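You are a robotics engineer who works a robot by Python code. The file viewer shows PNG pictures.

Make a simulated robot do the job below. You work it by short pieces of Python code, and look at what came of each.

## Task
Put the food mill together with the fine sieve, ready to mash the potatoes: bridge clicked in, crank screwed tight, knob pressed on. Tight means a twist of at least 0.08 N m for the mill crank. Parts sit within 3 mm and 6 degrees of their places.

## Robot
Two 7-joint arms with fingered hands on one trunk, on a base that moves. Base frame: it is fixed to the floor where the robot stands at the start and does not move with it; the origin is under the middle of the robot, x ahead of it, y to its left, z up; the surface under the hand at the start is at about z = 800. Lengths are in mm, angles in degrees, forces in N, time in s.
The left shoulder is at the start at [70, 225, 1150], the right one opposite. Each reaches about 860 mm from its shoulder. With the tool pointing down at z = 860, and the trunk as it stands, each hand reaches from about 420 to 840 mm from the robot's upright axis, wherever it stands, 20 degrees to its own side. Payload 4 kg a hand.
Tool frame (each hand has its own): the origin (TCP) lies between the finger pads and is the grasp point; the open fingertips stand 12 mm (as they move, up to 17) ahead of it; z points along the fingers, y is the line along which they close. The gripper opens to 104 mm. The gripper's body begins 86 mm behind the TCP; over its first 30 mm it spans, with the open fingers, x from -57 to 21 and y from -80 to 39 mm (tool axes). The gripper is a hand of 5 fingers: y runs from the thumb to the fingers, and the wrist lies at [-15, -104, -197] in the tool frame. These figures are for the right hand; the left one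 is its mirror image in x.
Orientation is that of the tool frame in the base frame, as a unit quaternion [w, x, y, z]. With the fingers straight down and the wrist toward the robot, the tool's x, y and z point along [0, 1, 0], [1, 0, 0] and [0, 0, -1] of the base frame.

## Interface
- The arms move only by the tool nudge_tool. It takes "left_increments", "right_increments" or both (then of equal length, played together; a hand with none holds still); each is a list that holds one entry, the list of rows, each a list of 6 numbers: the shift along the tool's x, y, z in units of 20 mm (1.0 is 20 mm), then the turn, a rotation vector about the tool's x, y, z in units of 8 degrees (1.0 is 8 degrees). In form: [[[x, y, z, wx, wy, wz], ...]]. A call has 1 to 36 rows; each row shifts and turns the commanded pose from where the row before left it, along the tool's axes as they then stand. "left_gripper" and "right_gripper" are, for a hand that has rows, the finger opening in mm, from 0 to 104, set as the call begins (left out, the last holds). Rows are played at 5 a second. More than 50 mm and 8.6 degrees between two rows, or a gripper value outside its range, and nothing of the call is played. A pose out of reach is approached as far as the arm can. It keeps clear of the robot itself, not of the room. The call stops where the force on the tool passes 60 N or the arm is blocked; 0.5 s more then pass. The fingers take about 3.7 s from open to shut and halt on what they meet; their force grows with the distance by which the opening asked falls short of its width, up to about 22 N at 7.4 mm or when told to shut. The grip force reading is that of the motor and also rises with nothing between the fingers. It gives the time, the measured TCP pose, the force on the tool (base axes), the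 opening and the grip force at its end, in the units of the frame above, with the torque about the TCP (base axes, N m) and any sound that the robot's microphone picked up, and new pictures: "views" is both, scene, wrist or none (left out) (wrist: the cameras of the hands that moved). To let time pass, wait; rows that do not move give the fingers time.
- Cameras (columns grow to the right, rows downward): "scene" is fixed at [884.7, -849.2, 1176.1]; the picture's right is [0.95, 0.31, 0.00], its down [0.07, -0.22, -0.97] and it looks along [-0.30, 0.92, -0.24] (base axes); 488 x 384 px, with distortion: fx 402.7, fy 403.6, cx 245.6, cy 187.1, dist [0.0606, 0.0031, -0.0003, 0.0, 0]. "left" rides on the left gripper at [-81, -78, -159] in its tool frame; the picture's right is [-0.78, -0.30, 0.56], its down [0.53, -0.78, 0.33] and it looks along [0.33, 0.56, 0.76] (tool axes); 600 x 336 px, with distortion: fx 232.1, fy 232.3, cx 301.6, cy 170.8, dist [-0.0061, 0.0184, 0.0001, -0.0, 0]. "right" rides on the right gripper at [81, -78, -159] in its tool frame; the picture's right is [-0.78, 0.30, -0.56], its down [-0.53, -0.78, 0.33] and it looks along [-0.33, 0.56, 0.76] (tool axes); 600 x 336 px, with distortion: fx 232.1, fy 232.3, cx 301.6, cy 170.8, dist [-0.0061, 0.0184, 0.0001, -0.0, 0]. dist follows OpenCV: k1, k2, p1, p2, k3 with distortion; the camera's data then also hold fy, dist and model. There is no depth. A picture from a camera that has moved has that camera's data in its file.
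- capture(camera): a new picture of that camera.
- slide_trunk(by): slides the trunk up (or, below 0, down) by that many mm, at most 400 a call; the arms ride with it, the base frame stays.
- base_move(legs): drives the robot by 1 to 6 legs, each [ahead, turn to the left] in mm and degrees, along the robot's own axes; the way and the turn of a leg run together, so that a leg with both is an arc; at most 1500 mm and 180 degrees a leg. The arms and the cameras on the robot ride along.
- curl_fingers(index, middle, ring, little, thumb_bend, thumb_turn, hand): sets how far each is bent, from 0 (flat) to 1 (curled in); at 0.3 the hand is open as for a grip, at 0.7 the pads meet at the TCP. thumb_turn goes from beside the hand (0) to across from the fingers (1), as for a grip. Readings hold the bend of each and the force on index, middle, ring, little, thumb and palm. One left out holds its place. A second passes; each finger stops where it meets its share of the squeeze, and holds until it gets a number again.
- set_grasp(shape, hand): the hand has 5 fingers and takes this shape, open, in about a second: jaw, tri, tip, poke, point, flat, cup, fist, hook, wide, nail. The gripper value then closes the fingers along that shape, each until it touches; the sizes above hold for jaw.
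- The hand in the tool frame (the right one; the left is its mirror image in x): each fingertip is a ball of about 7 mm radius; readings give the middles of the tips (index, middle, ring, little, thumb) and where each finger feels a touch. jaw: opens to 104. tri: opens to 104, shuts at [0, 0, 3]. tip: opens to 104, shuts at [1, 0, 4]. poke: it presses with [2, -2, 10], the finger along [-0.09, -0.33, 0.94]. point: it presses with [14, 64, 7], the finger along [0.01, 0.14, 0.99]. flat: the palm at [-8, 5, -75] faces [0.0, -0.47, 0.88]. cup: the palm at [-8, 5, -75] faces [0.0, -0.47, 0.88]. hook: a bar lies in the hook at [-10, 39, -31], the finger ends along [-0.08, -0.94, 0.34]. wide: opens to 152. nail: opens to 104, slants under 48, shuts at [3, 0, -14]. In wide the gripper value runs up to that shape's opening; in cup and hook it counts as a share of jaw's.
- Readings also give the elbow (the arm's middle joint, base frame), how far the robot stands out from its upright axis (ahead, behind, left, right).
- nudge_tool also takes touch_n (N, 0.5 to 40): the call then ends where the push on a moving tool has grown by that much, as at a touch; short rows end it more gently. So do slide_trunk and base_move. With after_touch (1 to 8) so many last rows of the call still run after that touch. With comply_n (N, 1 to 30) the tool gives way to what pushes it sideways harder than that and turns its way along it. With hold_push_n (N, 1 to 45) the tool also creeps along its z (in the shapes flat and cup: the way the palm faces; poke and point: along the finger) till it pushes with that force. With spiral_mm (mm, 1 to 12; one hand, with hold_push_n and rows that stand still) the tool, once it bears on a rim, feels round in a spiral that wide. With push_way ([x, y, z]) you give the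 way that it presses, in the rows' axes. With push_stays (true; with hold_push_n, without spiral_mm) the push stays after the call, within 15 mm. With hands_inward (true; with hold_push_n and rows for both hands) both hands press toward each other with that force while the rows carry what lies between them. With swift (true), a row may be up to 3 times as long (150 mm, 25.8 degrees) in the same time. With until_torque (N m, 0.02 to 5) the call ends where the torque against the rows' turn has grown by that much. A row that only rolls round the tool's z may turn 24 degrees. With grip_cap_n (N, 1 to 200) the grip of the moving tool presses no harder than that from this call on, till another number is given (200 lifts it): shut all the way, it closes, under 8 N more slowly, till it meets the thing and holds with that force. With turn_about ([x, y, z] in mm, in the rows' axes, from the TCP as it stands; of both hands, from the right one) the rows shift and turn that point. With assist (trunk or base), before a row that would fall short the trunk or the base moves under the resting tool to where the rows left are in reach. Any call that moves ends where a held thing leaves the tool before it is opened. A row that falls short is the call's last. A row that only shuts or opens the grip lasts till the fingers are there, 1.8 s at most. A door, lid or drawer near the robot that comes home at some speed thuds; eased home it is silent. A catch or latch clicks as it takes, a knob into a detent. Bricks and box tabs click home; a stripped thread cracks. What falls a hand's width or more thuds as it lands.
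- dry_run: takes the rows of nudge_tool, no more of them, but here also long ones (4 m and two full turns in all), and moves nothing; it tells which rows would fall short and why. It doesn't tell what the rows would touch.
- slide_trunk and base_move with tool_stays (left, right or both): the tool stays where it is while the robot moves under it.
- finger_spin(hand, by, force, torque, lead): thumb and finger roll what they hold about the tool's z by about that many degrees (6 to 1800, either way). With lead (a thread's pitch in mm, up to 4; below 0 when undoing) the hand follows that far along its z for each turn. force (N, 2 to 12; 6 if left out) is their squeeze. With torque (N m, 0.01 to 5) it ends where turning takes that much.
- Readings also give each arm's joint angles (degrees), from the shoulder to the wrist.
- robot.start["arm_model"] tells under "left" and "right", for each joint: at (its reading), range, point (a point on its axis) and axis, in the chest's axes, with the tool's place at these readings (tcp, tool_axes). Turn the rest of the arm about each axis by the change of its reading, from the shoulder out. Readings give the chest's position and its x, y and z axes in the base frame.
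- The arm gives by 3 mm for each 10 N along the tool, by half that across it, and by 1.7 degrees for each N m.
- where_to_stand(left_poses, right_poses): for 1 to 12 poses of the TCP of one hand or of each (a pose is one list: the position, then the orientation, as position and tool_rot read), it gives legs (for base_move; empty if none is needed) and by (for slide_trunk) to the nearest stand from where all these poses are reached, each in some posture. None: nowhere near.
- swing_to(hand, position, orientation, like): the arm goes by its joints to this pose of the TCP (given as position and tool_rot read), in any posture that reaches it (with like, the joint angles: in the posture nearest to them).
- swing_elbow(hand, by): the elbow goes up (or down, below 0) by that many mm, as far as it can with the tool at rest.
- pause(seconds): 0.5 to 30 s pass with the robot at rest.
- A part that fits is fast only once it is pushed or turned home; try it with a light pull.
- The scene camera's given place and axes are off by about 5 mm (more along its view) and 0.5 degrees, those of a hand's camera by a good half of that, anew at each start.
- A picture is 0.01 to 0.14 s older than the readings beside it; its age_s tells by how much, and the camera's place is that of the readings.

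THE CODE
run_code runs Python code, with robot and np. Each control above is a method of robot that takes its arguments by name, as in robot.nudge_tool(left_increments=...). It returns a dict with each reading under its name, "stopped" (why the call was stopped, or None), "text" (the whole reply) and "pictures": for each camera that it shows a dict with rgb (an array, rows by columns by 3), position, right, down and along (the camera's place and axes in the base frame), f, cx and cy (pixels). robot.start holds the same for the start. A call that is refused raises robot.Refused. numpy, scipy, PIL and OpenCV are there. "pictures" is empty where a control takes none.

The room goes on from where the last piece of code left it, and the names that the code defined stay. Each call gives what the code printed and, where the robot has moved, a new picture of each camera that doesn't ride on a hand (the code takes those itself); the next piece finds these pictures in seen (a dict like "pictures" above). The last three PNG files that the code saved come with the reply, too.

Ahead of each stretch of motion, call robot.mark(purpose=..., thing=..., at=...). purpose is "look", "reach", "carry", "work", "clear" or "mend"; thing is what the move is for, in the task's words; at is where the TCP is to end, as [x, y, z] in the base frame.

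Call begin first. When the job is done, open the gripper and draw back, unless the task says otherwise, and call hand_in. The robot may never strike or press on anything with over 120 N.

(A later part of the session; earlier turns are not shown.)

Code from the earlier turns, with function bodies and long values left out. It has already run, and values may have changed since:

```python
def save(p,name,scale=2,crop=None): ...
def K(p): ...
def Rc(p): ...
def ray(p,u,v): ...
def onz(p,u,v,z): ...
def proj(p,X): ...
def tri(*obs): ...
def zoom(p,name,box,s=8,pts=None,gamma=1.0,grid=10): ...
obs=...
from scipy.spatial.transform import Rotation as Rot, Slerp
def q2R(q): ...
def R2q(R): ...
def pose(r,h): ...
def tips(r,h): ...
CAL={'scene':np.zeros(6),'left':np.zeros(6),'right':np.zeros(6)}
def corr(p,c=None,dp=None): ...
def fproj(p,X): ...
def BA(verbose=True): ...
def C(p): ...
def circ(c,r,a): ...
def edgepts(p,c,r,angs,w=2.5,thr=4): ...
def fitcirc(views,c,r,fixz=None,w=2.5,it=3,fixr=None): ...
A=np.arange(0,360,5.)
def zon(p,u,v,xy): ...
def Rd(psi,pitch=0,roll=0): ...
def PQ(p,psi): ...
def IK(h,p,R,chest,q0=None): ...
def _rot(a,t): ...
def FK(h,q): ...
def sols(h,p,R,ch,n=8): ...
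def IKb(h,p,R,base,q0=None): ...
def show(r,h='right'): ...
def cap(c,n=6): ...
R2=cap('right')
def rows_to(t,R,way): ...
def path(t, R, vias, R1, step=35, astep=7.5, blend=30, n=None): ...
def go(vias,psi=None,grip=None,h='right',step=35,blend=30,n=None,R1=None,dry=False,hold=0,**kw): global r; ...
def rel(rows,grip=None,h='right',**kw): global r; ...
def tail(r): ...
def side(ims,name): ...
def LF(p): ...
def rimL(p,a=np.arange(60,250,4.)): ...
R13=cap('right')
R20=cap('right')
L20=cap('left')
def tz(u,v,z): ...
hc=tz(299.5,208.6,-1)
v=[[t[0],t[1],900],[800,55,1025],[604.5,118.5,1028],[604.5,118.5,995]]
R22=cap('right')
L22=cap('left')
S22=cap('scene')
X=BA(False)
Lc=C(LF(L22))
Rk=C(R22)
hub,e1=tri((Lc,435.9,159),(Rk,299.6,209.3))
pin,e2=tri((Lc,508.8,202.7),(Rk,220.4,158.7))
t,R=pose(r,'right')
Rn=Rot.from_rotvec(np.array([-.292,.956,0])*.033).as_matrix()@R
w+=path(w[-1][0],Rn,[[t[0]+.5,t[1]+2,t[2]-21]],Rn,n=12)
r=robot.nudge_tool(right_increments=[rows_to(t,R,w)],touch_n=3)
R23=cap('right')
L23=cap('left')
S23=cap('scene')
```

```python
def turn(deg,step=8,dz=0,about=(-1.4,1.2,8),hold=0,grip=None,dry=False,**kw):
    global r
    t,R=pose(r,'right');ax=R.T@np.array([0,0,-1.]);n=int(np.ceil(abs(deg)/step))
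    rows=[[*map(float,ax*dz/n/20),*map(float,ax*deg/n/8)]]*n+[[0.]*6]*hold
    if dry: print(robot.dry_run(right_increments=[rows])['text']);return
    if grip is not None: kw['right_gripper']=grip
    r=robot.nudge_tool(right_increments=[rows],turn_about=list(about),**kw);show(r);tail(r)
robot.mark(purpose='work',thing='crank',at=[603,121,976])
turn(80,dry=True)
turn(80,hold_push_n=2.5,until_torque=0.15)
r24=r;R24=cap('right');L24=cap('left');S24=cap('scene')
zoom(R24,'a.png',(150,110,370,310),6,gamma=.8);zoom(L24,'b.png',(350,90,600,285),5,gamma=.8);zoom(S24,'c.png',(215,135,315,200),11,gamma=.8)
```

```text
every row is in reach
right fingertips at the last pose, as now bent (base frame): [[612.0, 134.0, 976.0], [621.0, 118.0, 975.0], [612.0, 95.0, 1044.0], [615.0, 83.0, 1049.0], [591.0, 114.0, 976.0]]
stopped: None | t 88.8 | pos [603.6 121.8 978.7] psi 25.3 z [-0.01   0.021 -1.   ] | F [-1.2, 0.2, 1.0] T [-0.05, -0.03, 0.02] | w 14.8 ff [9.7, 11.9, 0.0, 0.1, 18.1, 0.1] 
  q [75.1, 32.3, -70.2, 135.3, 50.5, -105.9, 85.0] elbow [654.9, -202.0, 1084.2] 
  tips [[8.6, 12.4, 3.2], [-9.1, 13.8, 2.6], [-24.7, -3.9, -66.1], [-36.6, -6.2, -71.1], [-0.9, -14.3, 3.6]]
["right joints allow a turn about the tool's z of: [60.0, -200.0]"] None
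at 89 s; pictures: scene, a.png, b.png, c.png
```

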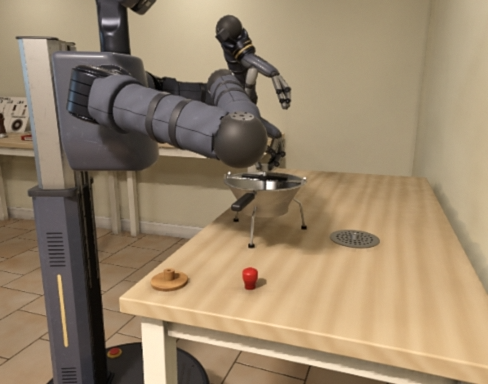

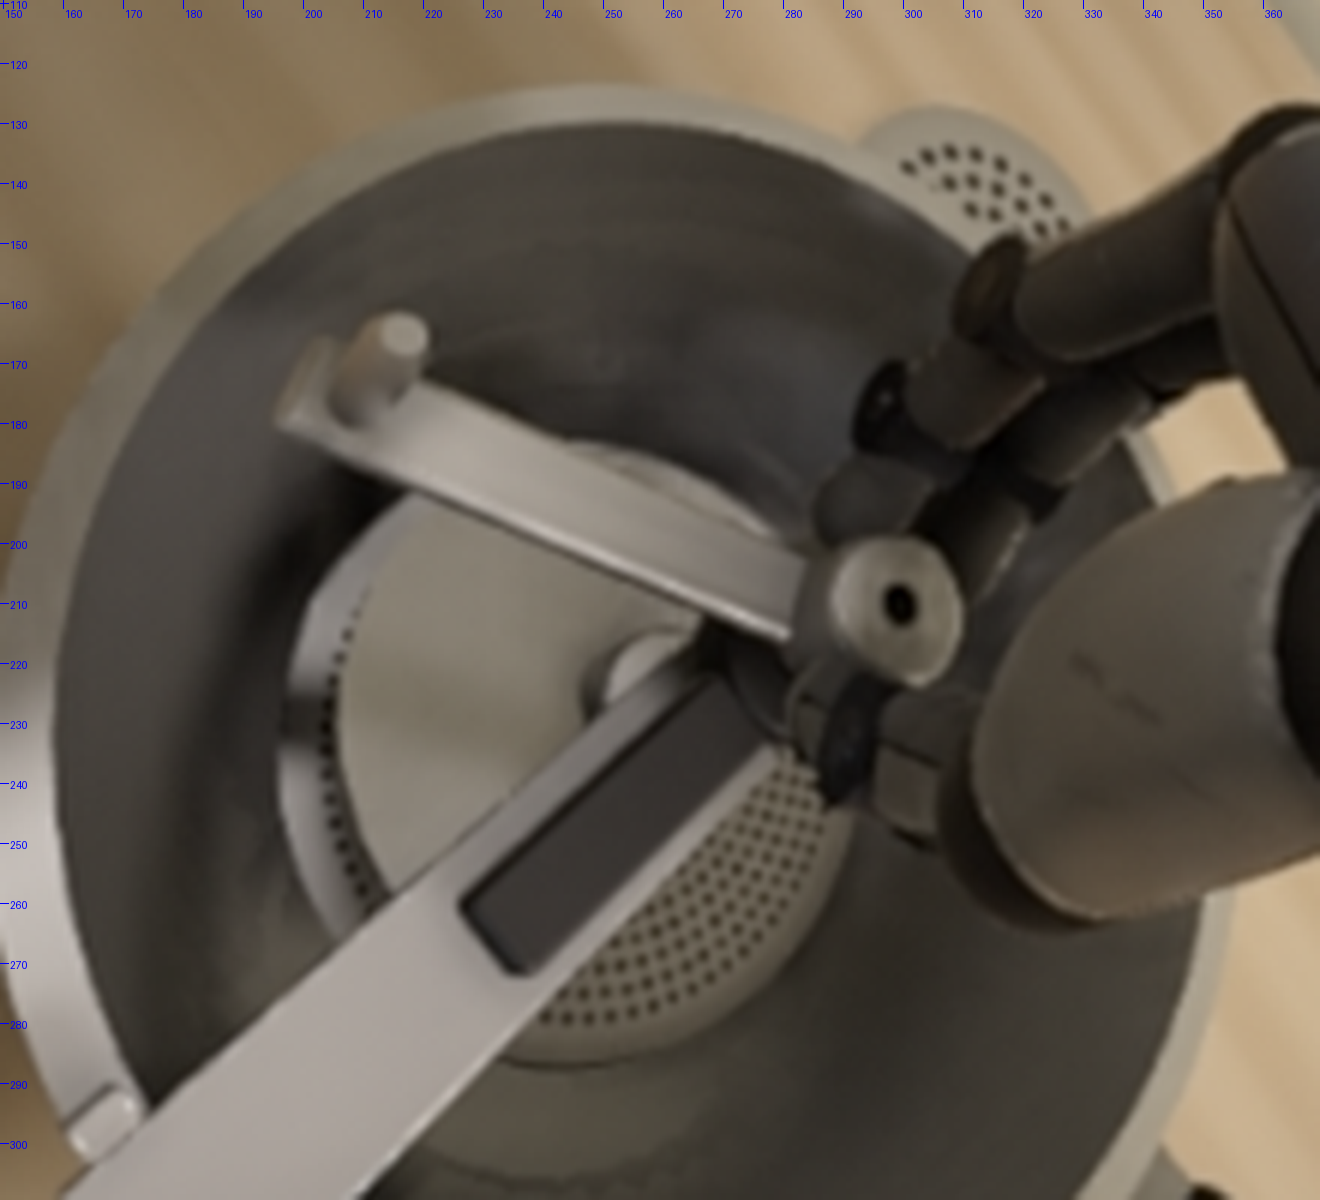

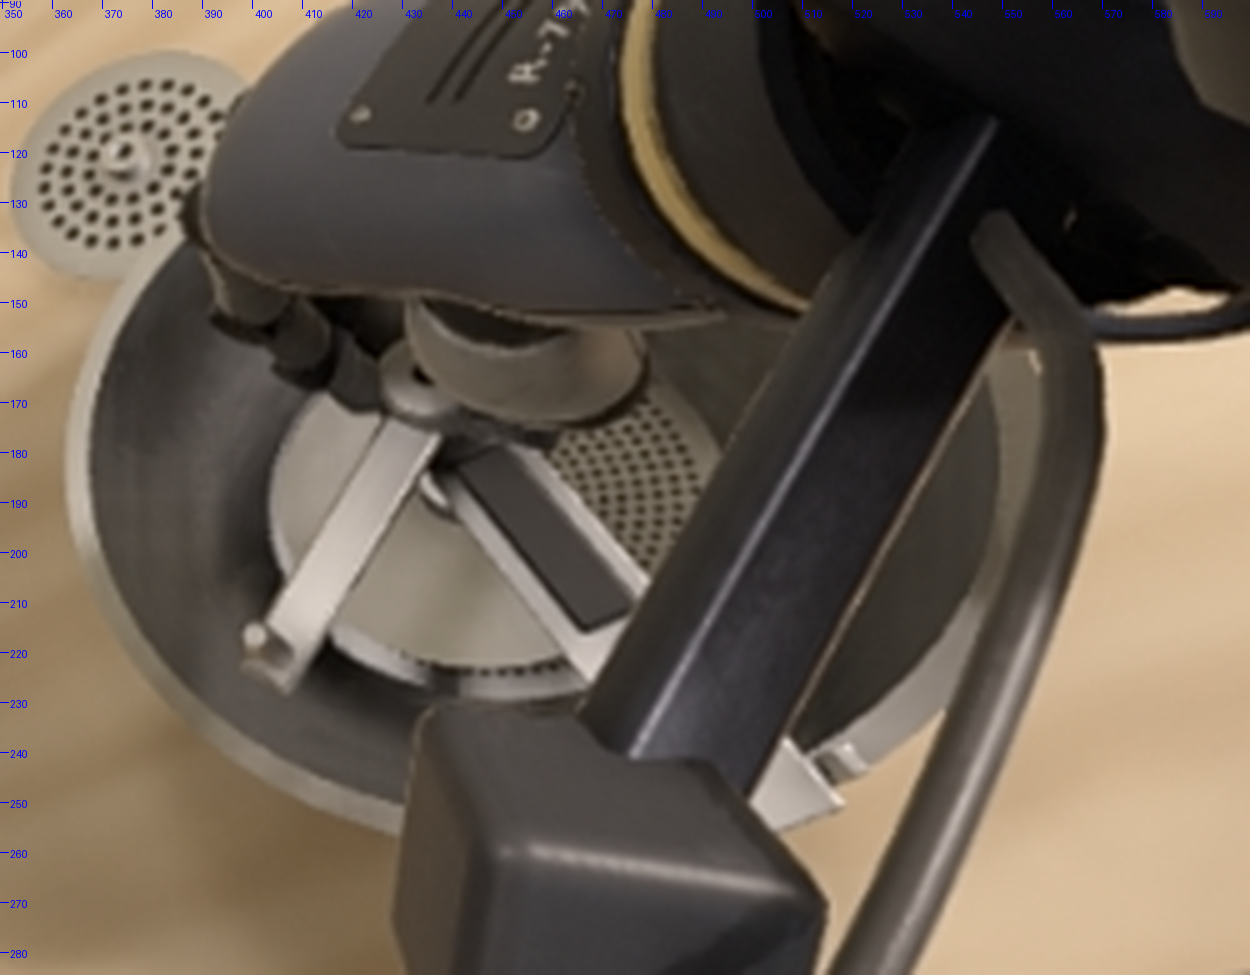

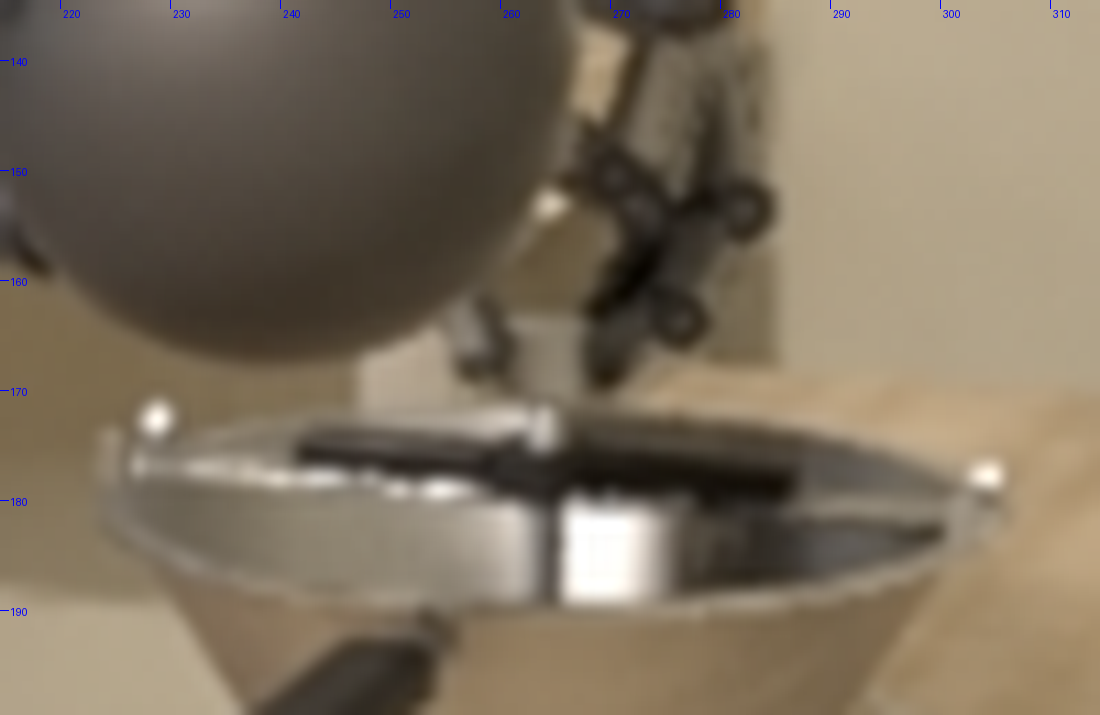

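```python
def az(p,u,v,z,c=(603.5,120.3)):
    Q=onz(p,u,v,z)[:2]-c; return round(float(np.degrees(np.arctan2(Q[1],Q[0]))%360),1),round(float(np.linalg.norm(Q)),1)
print('L20 high',az(C(LF(L20)),489.7,195,904),'R22',az(C(R22),206.5,224,904),'R23',az(C(R23),209,227,904))
print('R24 blade seen to',az(C(R24),212,260,897),'sieve seen from',az(C(R24),244,268,904))
print('pin',az(C(LF(L23)),507.6,203.5,989),az(C(LF(L24)),400.3,216.5,989))
side([zoom(L20,None,(395,145,505,240),7),zoom(L24,None,(395,145,505,240),7)],'a.png')
```

```text
L20 high (220.4, 54.8) R22 (221.5, 52.9) R23 (224.1, 53.2)
R24 blade seen to (172.2, 57.2) sieve seen from (204.0, 43.9)
pin (200.1, 76.1) (120.7, 75.2)
at 89 s; pictures: a.png
```

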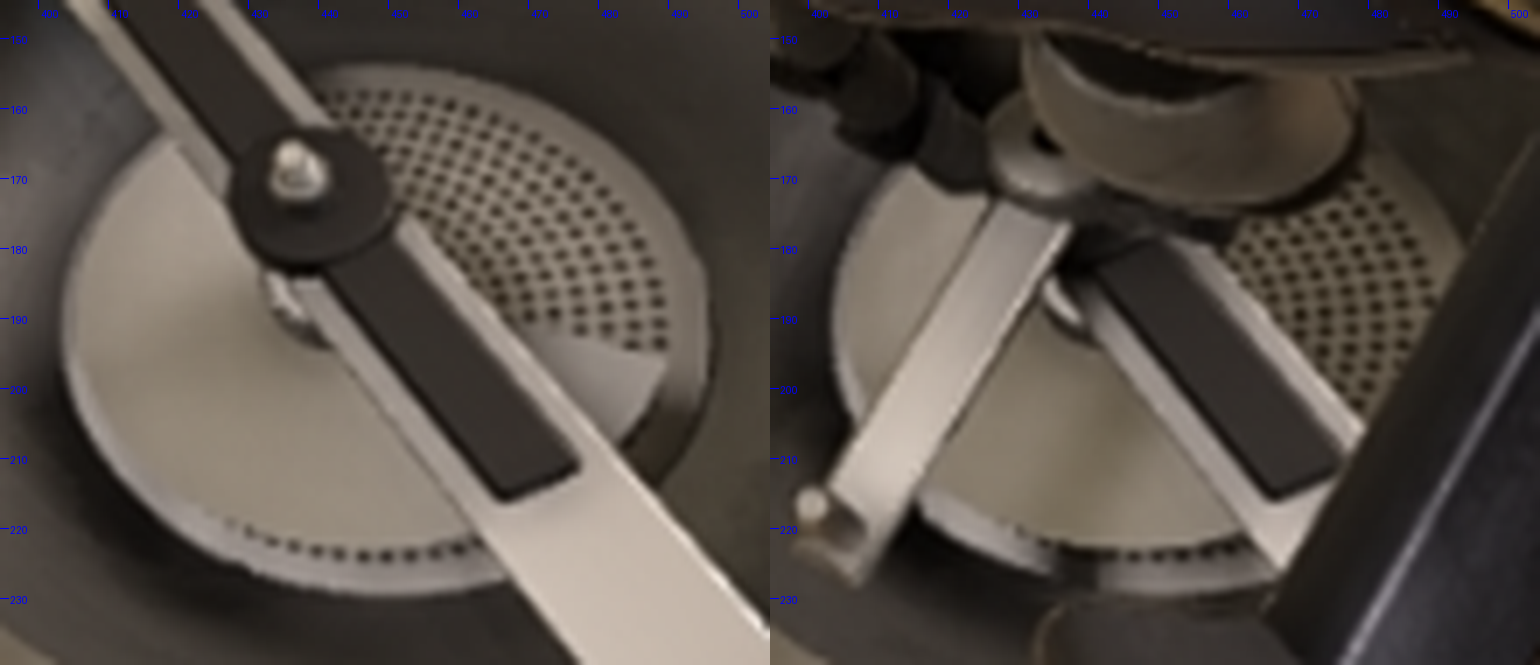

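```python
AX=np.array([603.6,120.5])
def leftpose(azd,rr,zz,alpha=52,back=0,tipt=(-14,63,0)):
    a=np.radians(azd);al=np.radians(alpha);e=np.array([np.cos(a),np.sin(a),0])
    tip=np.array([*AX,zz])+e*rr+back*(e*np.cos(al)+np.array([0,0,np.sin(al)]))
    R=Rd(azd-180,pitch=-(90-alpha-8));return tip-R@np.array(tipt),R
pA,RA=leftpose(100,52,898,back=85);pB,_=leftpose(100,52,898)
print(pA,pB,RA.round(2))
base=[190,33.5,20.4,1152.5];q=r['left_joint angles']
tl_,Rl_=pose(r,'left');tr_,Rr_=pose(r,'right');rc=tr_+Rr_@[81,-78,-159]
w=path(tl_,Rl_,[[580,300,1070],pA],RA,blend=50)+[(pB,RA)]
for p,R in w:
    q,e,pts=IKb('left',p,R,base,q);lc=p+R@[-81,-78,-159]
    print(q.round(),round(e,1),'elbow',pts[3].round(),'tip',(p+R@[-14,63,0]).round(),'cam',lc.round(),round(np.linalg.norm(lc-rc)))
print(robot.dry_run(left_increments=[rows_to(tl_,Rl_,w)])['text'])
```

```text
[589.79620619 279.40799166 933.48091406] [598.88342811 227.87179516 866.5       ] [[ 0.98  0.15  0.09]
 [ 0.17 -0.85 -0.49]
 [ 0.    0.5  -0.87]]
[102.  39. -69. 127.  80. -91.  65.] 0.0 elbow [ 354.  540. 1216.] tip [ 629.  225. 1119.] cam [ 482.  166. 1276.] 138
[ 99.  42. -68. 128.  80. -86.  59.] 0.0 elbow [ 339.  552. 1202.] tip [ 630.  229. 1114.] cam [ 475.  184. 1268.] 133
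[ 96.  47. -67. 128.  80. -81.  52.] 0.0 elbow [ 320.  565. 1186.] tip [ 630.  234. 1108.] cam [ 468.  206. 1259.] 132
[ 92.  51. -66. 128.  81. -75.  43.] 0.0 elbow [ 299.  576. 1169.] tip [ 629.  240. 1101.] cam [ 462.  231. 1247.] 135
[ 88.  55. -65. 127.  83. -68.  33.] 0.0 elbow [ 277.  584. 1154.] tip [ 628.  245. 1091.] cam [ 456.  257. 1232.] 143
[ 83.  58. -65. 126.  87. -61.  21.] 0.0 elbow [ 259.  589. 1139.] tip [ 626.  248. 1079.] cam [ 452.  283. 1213.] 153
[ 78.  60. -64. 124.  92. -55.   9.] 0.0 elbow [ 246.  591. 1125.] tip [ 623.  247. 1065.] cam [ 449.  306. 1192.] 164
[ 73.  61. -63. 121.  99. -52.  -5.] 0.0 elbow [ 240.  590. 1111.] tip [ 618.  243. 1050.] cam [ 448.  325. 1168.] 177
[ 68.  60. -62. 118. 105. -50. -18.] 0.0 elbow [ 239.  588. 1095.] tip [ 613.  238. 1035.] cam [ 450.  343. 1145.] 191
[ 64.  59. -60. 115. 112. -51. -31.] 0.0 elbow [ 242.  584. 1079.] tip [ 608.  233. 1021.] cam [ 453.  358. 1121.] 206
[ 60.  57. -58. 111. 117. -53. -43.] 0.0 elbow [ 247.  579. 1064.] tip [ 602.  230. 1007.] cam [ 458.  373. 1099.] 222
[ 57.  54. -57. 107. 121. -56. -52.] 0.0 elbow [ 254.  573. 1049.] tip [597. 227. 994.] cam [ 465.  385. 1078.] 238
[ 55.  52. -56. 103. 124. -60. -60.] 0.0 elbow [ 262.  567. 1037.] tip [592. 225. 982.] cam [ 472.  396. 1060.] 252
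[ 54.  50. -56. 100. 126. -63. -66.] 0.0 elbow [ 269.  561. 1028.] tip [588. 224. 973.] cam [ 479.  404. 1044.] 264
[ 53.  48. -56.  97. 128. -66. -70.] 0.0 elbow [ 275.  556. 1021.] tip [585. 223. 965.] cam [ 484.  410. 1032.] 274
[ 48.  41. -60.  95. 122. -59. -73.] 0.0 elbow [292. 531. 987.] tip [595. 172. 898.] cam [494. 359. 965.] 266
every row is in reach
left fingertips at the last pose, as now bent (base frame): [[603.0, 176.0, 892.0], [620.0, 177.0, 892.0], [636.0, 181.0, 896.0], [649.0, 196.0, 910.0], [591.0, 277.0, 834.0]]
at 89 s; pictures: scene
```

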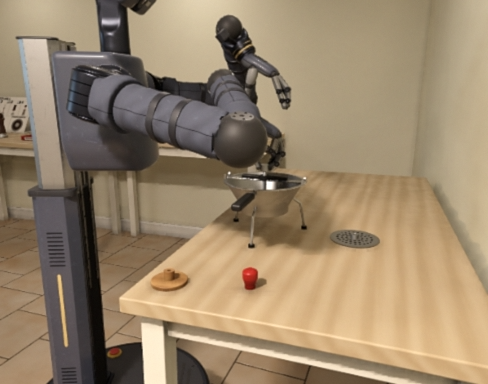

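```python
robot.mark(purpose='reach',thing='mill blade, to hold it still',at=[float(x) for x in pB])
r=robot.set_grasp(shape='point',hand='left');show(r,'left')
go([[580,300,1070],pA],R1=RA,h='left',blend=50);show(r)
r25=r;R25=cap('right');L25=cap('left');S25=cap('scene')
save(R25,'a.png',2.5);save(L25,'b.png',2.5)
```

```text
stopped: None | t 90.3 | pos [ 565.1  235.6 1123. ] psi 0.6 z [ 0.004  0.004 -1.   ] | F [0.1, 0.0, 1.1] T [-0.02, 0.04, -0.02] | w 0.0 ff [0.0, 0.1, 0.1, 0.1, 0.0, 0.1] 
  q [83.3, 24.7, -46.5, 125.3, 69.1, -115.6, 62.9] elbow [420.8, 493.1, 1129.5] 
  tips [[-13.8, 62.6, 1.6], [9.7, -8.0, -53.1], [25.6, -9.5, -56.6], [37.6, -10.1, -59.9], [-18.7, 33.0, -27.2]]
stopped: None | t 93.8 | pos [591.2 279.1 932.6] psi -80.1 z [ 0.083 -0.495 -0.865] | F [0.1, 0.1, 0.4] T [0.03, 0.0, -0.01] | w 0.0 ff [0.0, 0.1, 0.0, 0.1, 0.0, 0.1] 
  q [39.7, 38.0, -33.8, 96.8, 113.3, -78.7, -62.7] elbow [280.0, 515.0, 958.9] 
  tips [[-12.3, 58.1, 3.8], [9.1, -8.1, -56.8], [24.9, -10.4, -62.9], [36.5, -10.5, -66.7], [-16.7, 30.1, -27.2]]
stopped: None | t 93.8 | pos [603.6 121.9 979. ] psi 25.0 z [-0.009  0.02  -1.   ] | F [0.7, -1.3, 1.1] T [-0.02, -0.04, -0.03] | w 15.2 ff [6.4, 9.6, 0.1, 0.0, 12.6, 0.1] 
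  q [75.2, 32.0, -70.3, 135.2, 50.6, -106.3, 85.3] elbow [651.5, -203.7, 1082.0] 
  tips [[8.6, 12.4, 3.2], [-7.6, 14.1, 2.3], [-24.7, -3.9, -66.1], [-36.6, -6.2, -71.1], [-0.5, -15.0, 3.3]]
at 94 s; pictures: scene, a.png, b.png
```

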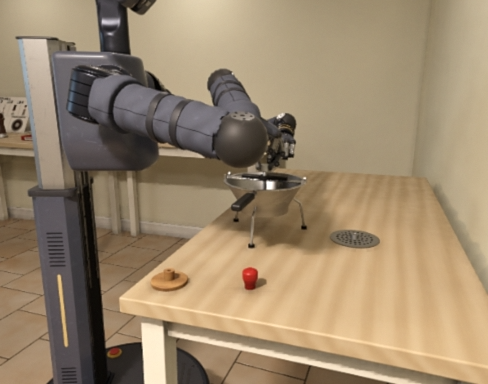

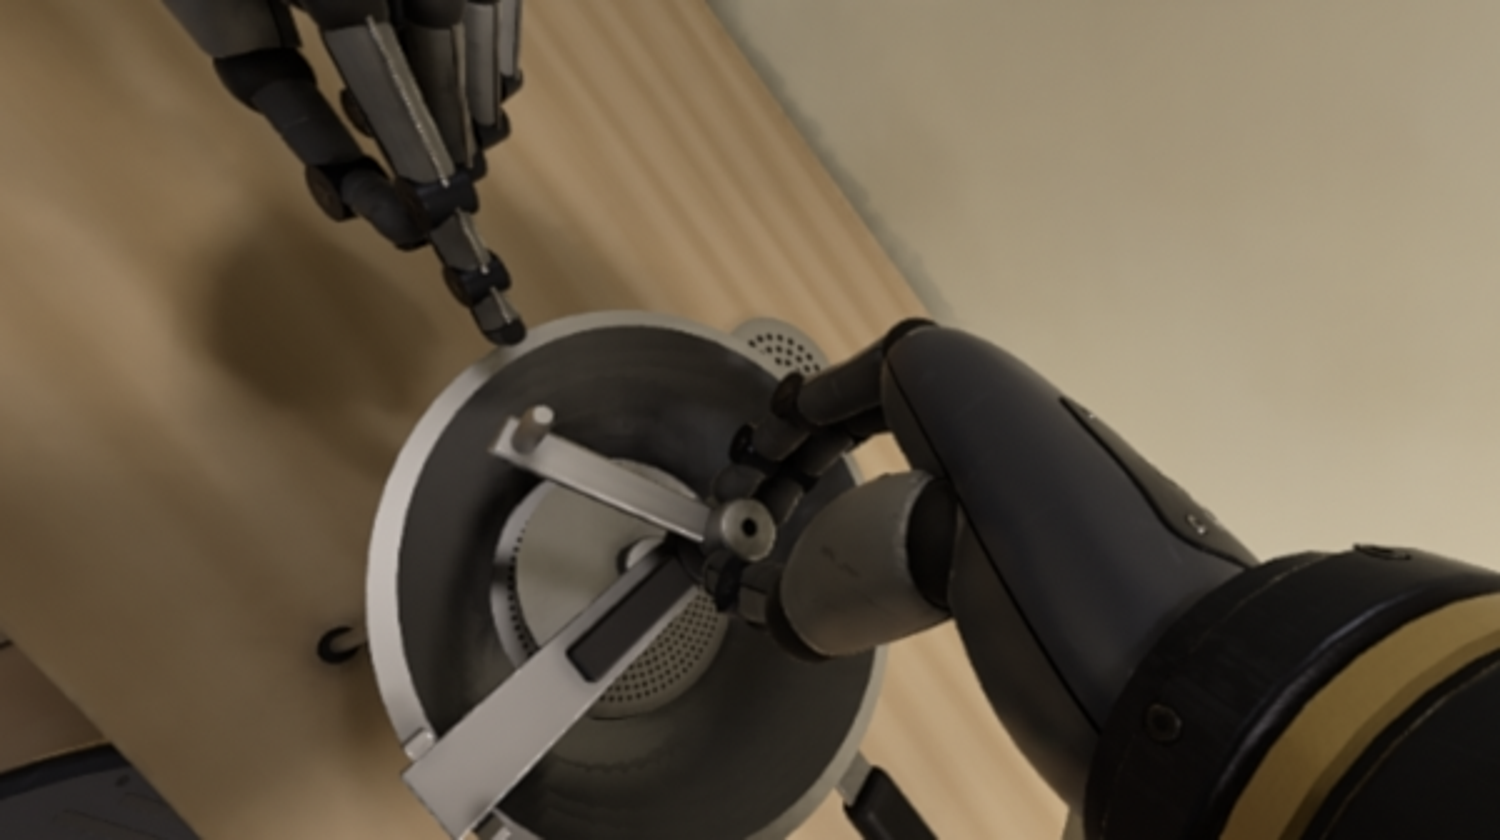

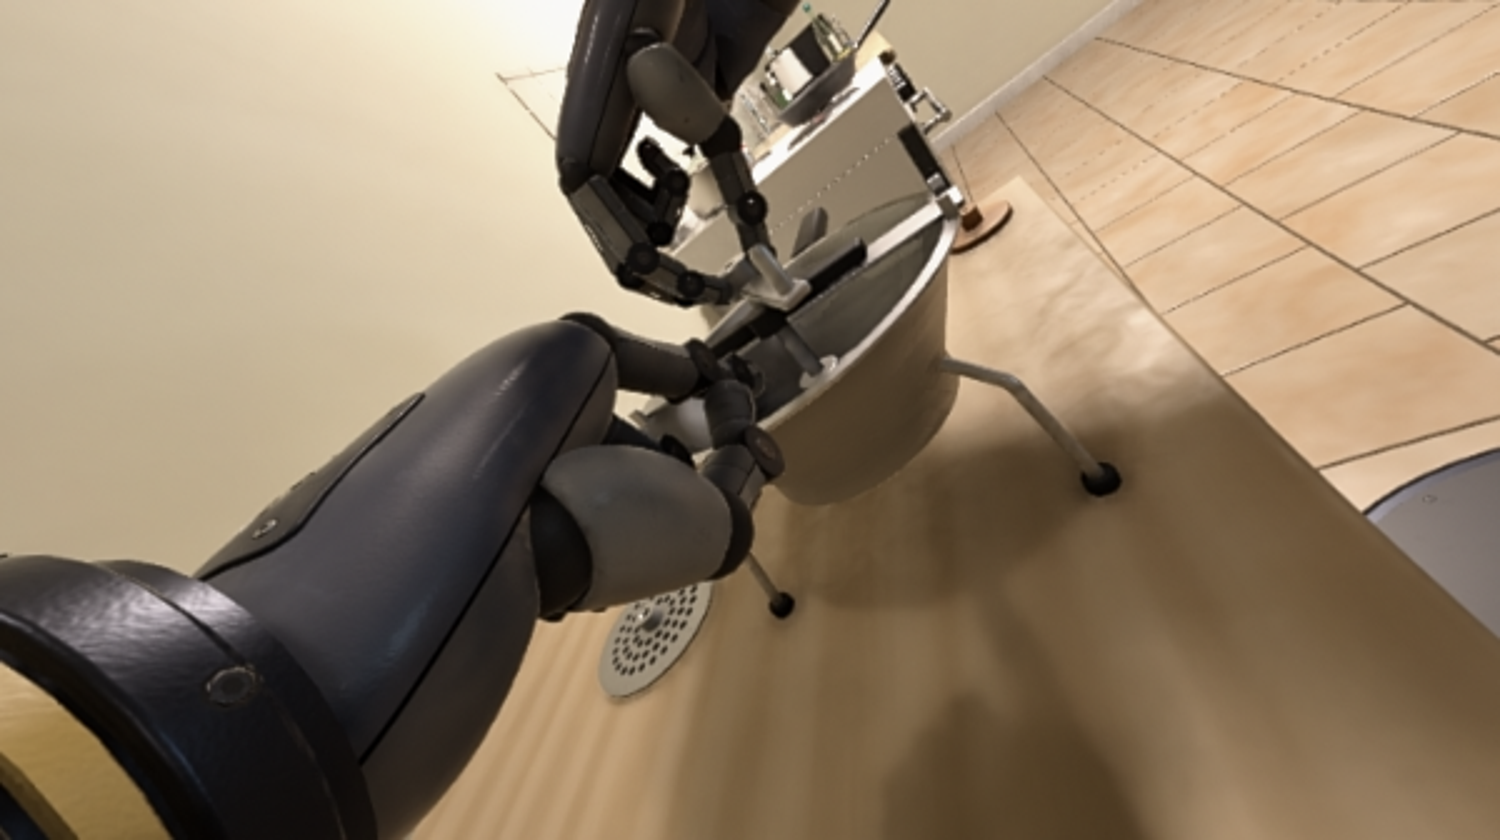

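```python
print(r['left_bend'])
r=robot.curl_fingers(thumb_bend=0.3,thumb_turn=0.97,hand='left');show(r,'left');print(r['left_bend'])
r26=r;R26=cap('right');L26=cap('left')
tp=tips(r,'left')
zoom(R26,'a.png',(100,0,240,160),7,proj(C(R26),tp),gamma=.5);zoom(L26,'b.png',(210,90,340,210),9,proj(C(L26),tp),gamma=.5)
```

```text
[0.29, 1.0, 1.0, 1.0, 0.98, 0.88]
stopped: None | t 95.1 | pos [591.  279.2 932.7] psi -80.0 z [ 0.086 -0.495 -0.865] | F [0.7, -0.7, -0.7] T [0.0, 0.01, 0.03] | w 92.1 ff [0.0, 0.0, 0.0, 0.0, 0.1, 0.1] 
  q [39.8, 38.1, -33.8, 96.9, 113.2, -78.7, -62.6] elbow [277.2, 515.9, 958.4] 
  tips [[-12.3, 58.1, 3.8], [9.1, -8.1, -56.8], [24.9, -10.4, -62.9], [36.5, -10.5, -66.7], [-6.2, -48.2, 4.5]]
[0.29, 1.0, 1.0, 1.0, 0.36, 0.96]
at 95 s; pictures: scene, a.png, b.png
```

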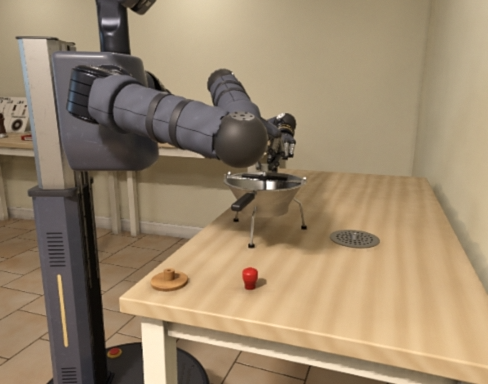

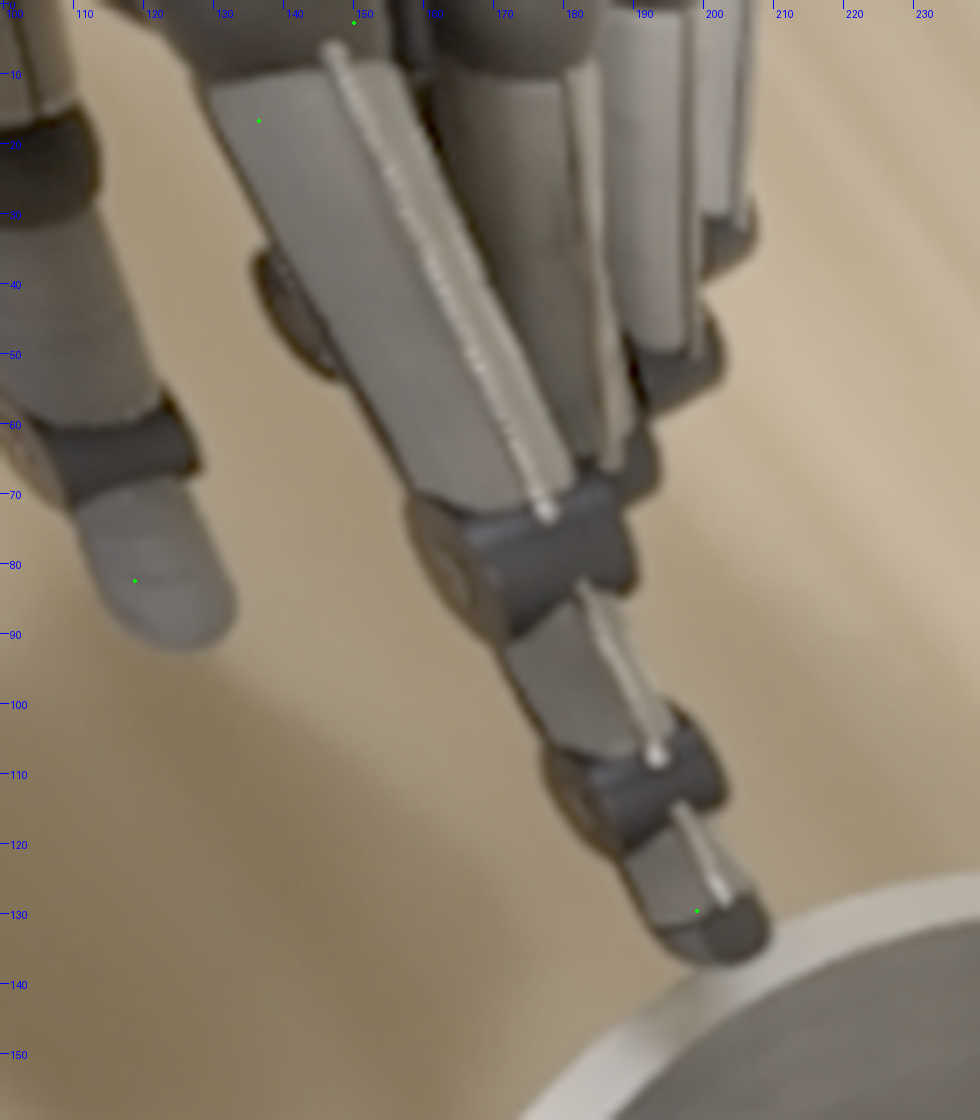

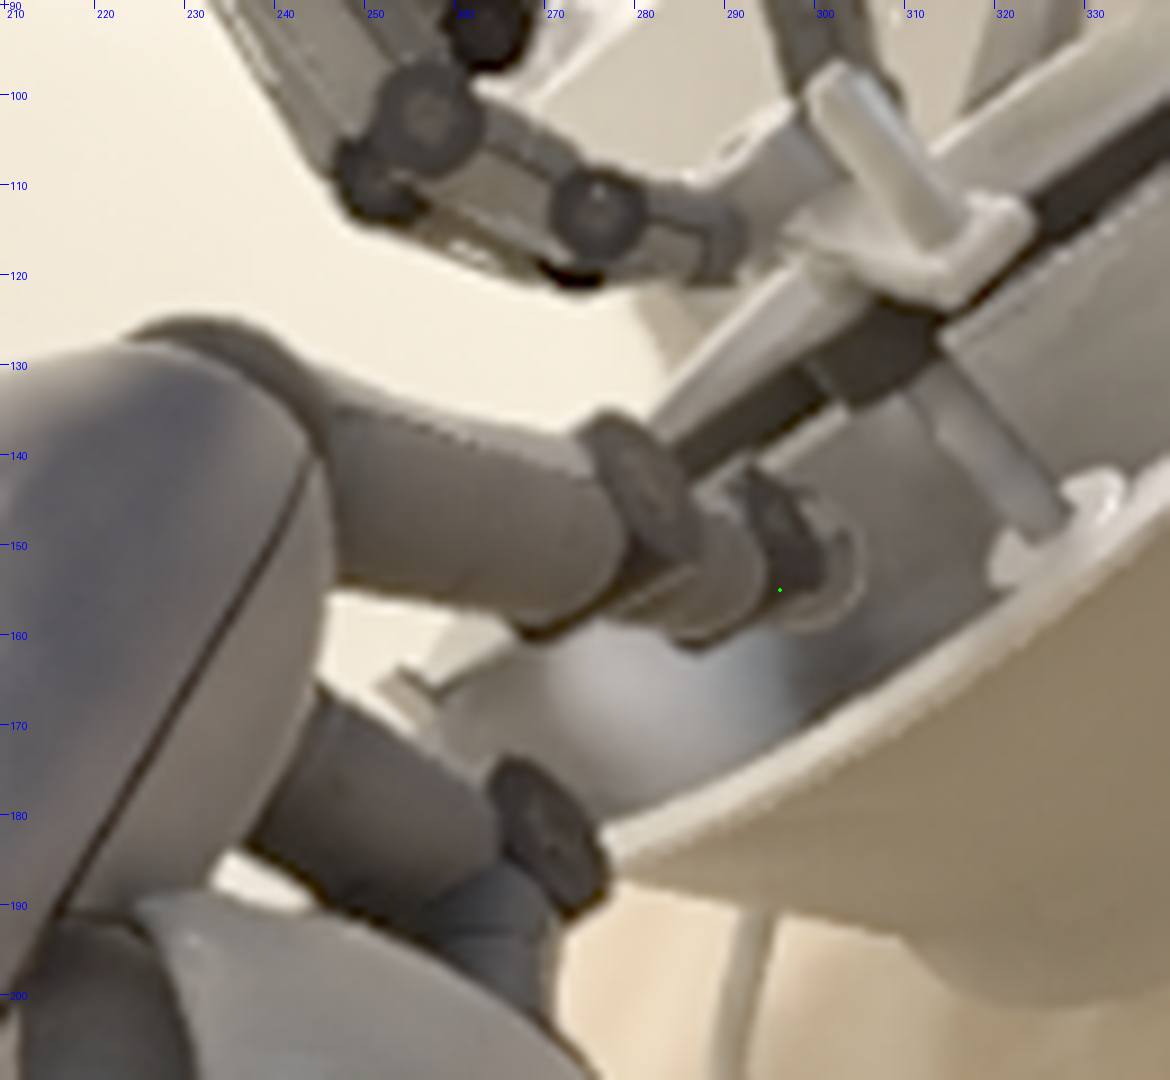

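```python
tl_,Rl_=pose(r,'left');loc=lambda Q:(Rl_.T@(Q-tl_)).round(1)
for nm,a,b in (('PIP',(164,80),(280.7,143.3)),('DIP',(182.3,114),(296.3,148)),('tip',(200.5,129.5),(298.5,152.5))):
    Q,e=tri((C(R26),*a),(C(L26),*b));print(nm,loc(Q),np.round(e,1))
def onx(p,u,v,x):
    o,d=ray(C(p),u,v);o=Rl_.T@(o-tl_);d=Rl_.T@d;return (o+d*(x-o[0])/d[0]).round(1)
print('mid PIP',[onx(L26,270.3,182.7,x) for x in (-1,1,3)],'from R (far disc)',[onx(R26,190.5,64.5,x) for x in (18,20)])
print('mid DIP',[onx(R26,141,44,x) for x in (-1,1)])
print('MCP',onx(R26,140,0,-11),onx(L26,229,140,-11))
# right hand seen from the side
tr_,Rr_=pose(r,'right')
def onxr(u,v,x):
    o,d=ray(C(L26),u,v);o=Rr_.T@(o-tr_);d=Rr_.T@d;return (o+d*(x-o[0])/d[0]).round(1)
print('R idx PIP',onxr(257,102.7,19),'DIP',onxr(276,113.2,18),'ring PIP',onxr(264,92.5,-19), 'ring DIP',onxr(271,73,-17))
Q,e=tri((C(R26),216.5,165.3),(C(L26),302,98.3));print('pin top',Q,e)
print('crank end',[az(C(R24),*u,967) for u in ((195.3,179.7),(203,165.3))])
zoom(L26,'b.png',(210,20,390,170),7,gamma=.5)
```

```text
PIP [-19.9  43.5 -36.3] [1.2 1.2]
DIP [-20.1  51.9 -11.9] [1.4 1.4]
tip [-13.8  59.6   3.6] [1.7 1.7]
mid PIP [array([ -1. ,  19.3, -33.9]), array([  1. ,  21.6, -30.9]), array([  3. ,  24. , -27.9])] from R (far disc) [array([ 18. ,  27.7, -30.3]), array([ 20. ,  25.1, -28.8])]
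mid DIP [array([ -1. ,   1.7, -43.3]), array([  1. ,  -1.8, -41.8])]
MCP [-11.   34.6 -79.4] [-11.   28.2 -79.6]
R idx PIP [ 19.   28.4 -32.6] DIP [18.  19.7 -8.8] ring PIP [-19.   14.4 -34.6] ring DIP [-17.   -8.7 -46.3]
pin top [564.41879975 186.20350577 990.84482395] [1.9857022963562843, 1.985702296356223]
crank end [(124.4, 83.7), (115.6, 83.9)]
at 95 s; pictures: b.png
```

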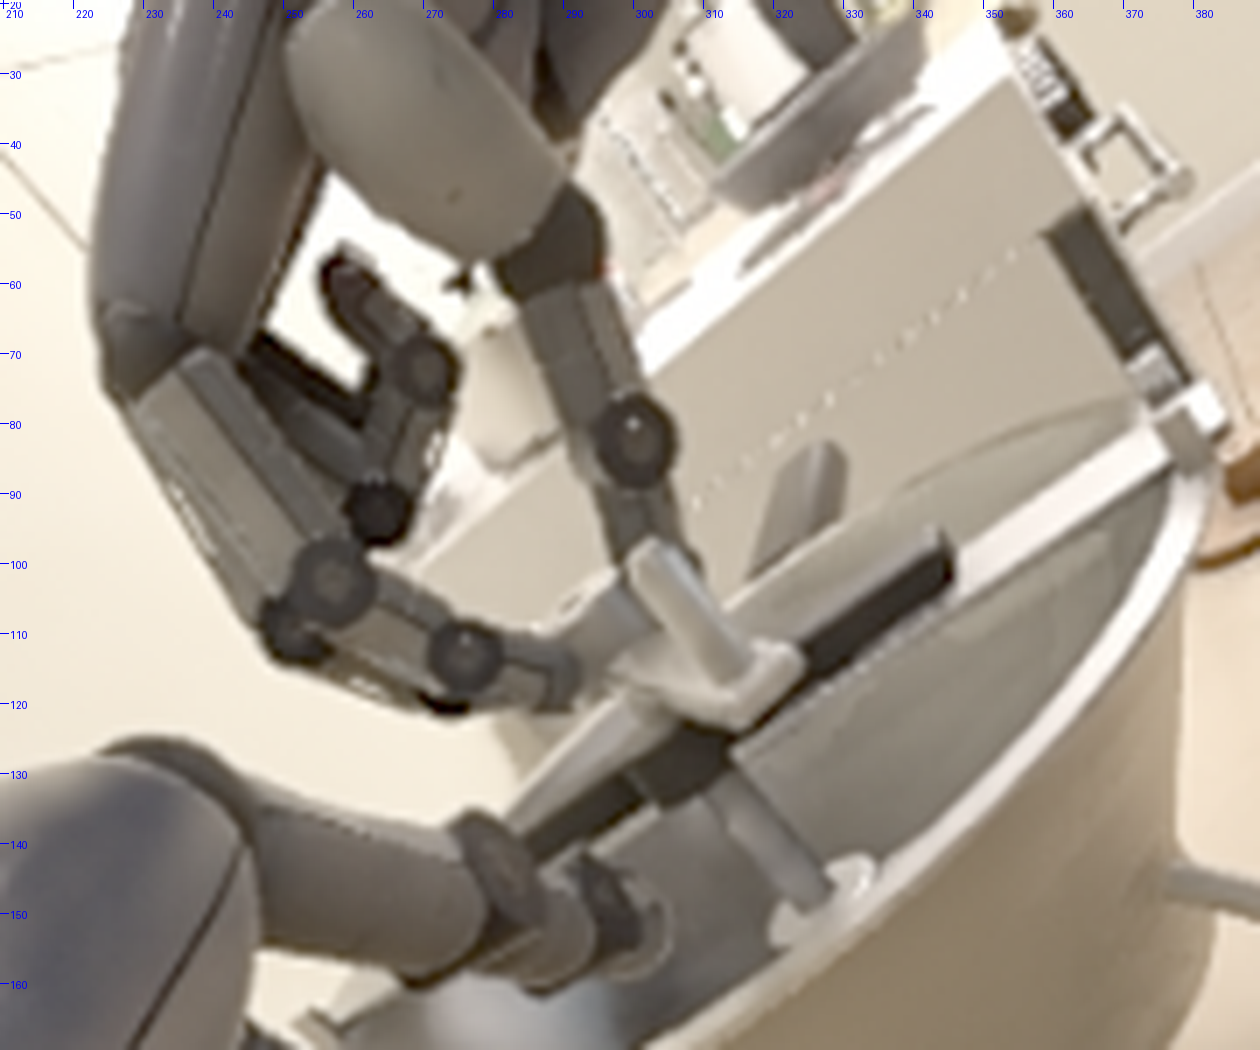

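```python
r=robot.curl_fingers(index=0.0,hand='left');show(r,'left');print(r['left_bend'])
r27=r;R27=cap('right');L27=cap('left')
tp=tips(r,'left')
zoom(R27,'a.png',(100,0,330,160),5,proj(C(R27),tp),gamma=.5);zoom(L27,'b.png',(190,60,340,210),8,proj(C(L27),tp),gamma=.5)
```

```text
stopped: None | t 96.4 | pos [591.  279.2 932.6] psi -80.0 z [ 0.084 -0.495 -0.865] | F [0.6, 0.0, 0.6] T [0.02, 0.01, -0.02] | w 112.2 ff [0.0, 0.0, 0.0, 0.0, 0.0, 0.0] 
  q [39.7, 38.1, -33.8, 96.9, 113.2, -78.7, -62.6] elbow [277.2, 515.9, 958.4] 
  tips [[-9.5, 67.3, -1.0], [9.1, -8.1, -56.8], [24.9, -10.4, -62.9], [36.5, -10.5, -66.7], [-5.0, -60.2, 1.9]]
[0.23, 1.0, 1.0, 1.0, 0.3, 0.95]
at 96 s; pictures: scene, a.png, b.png
```

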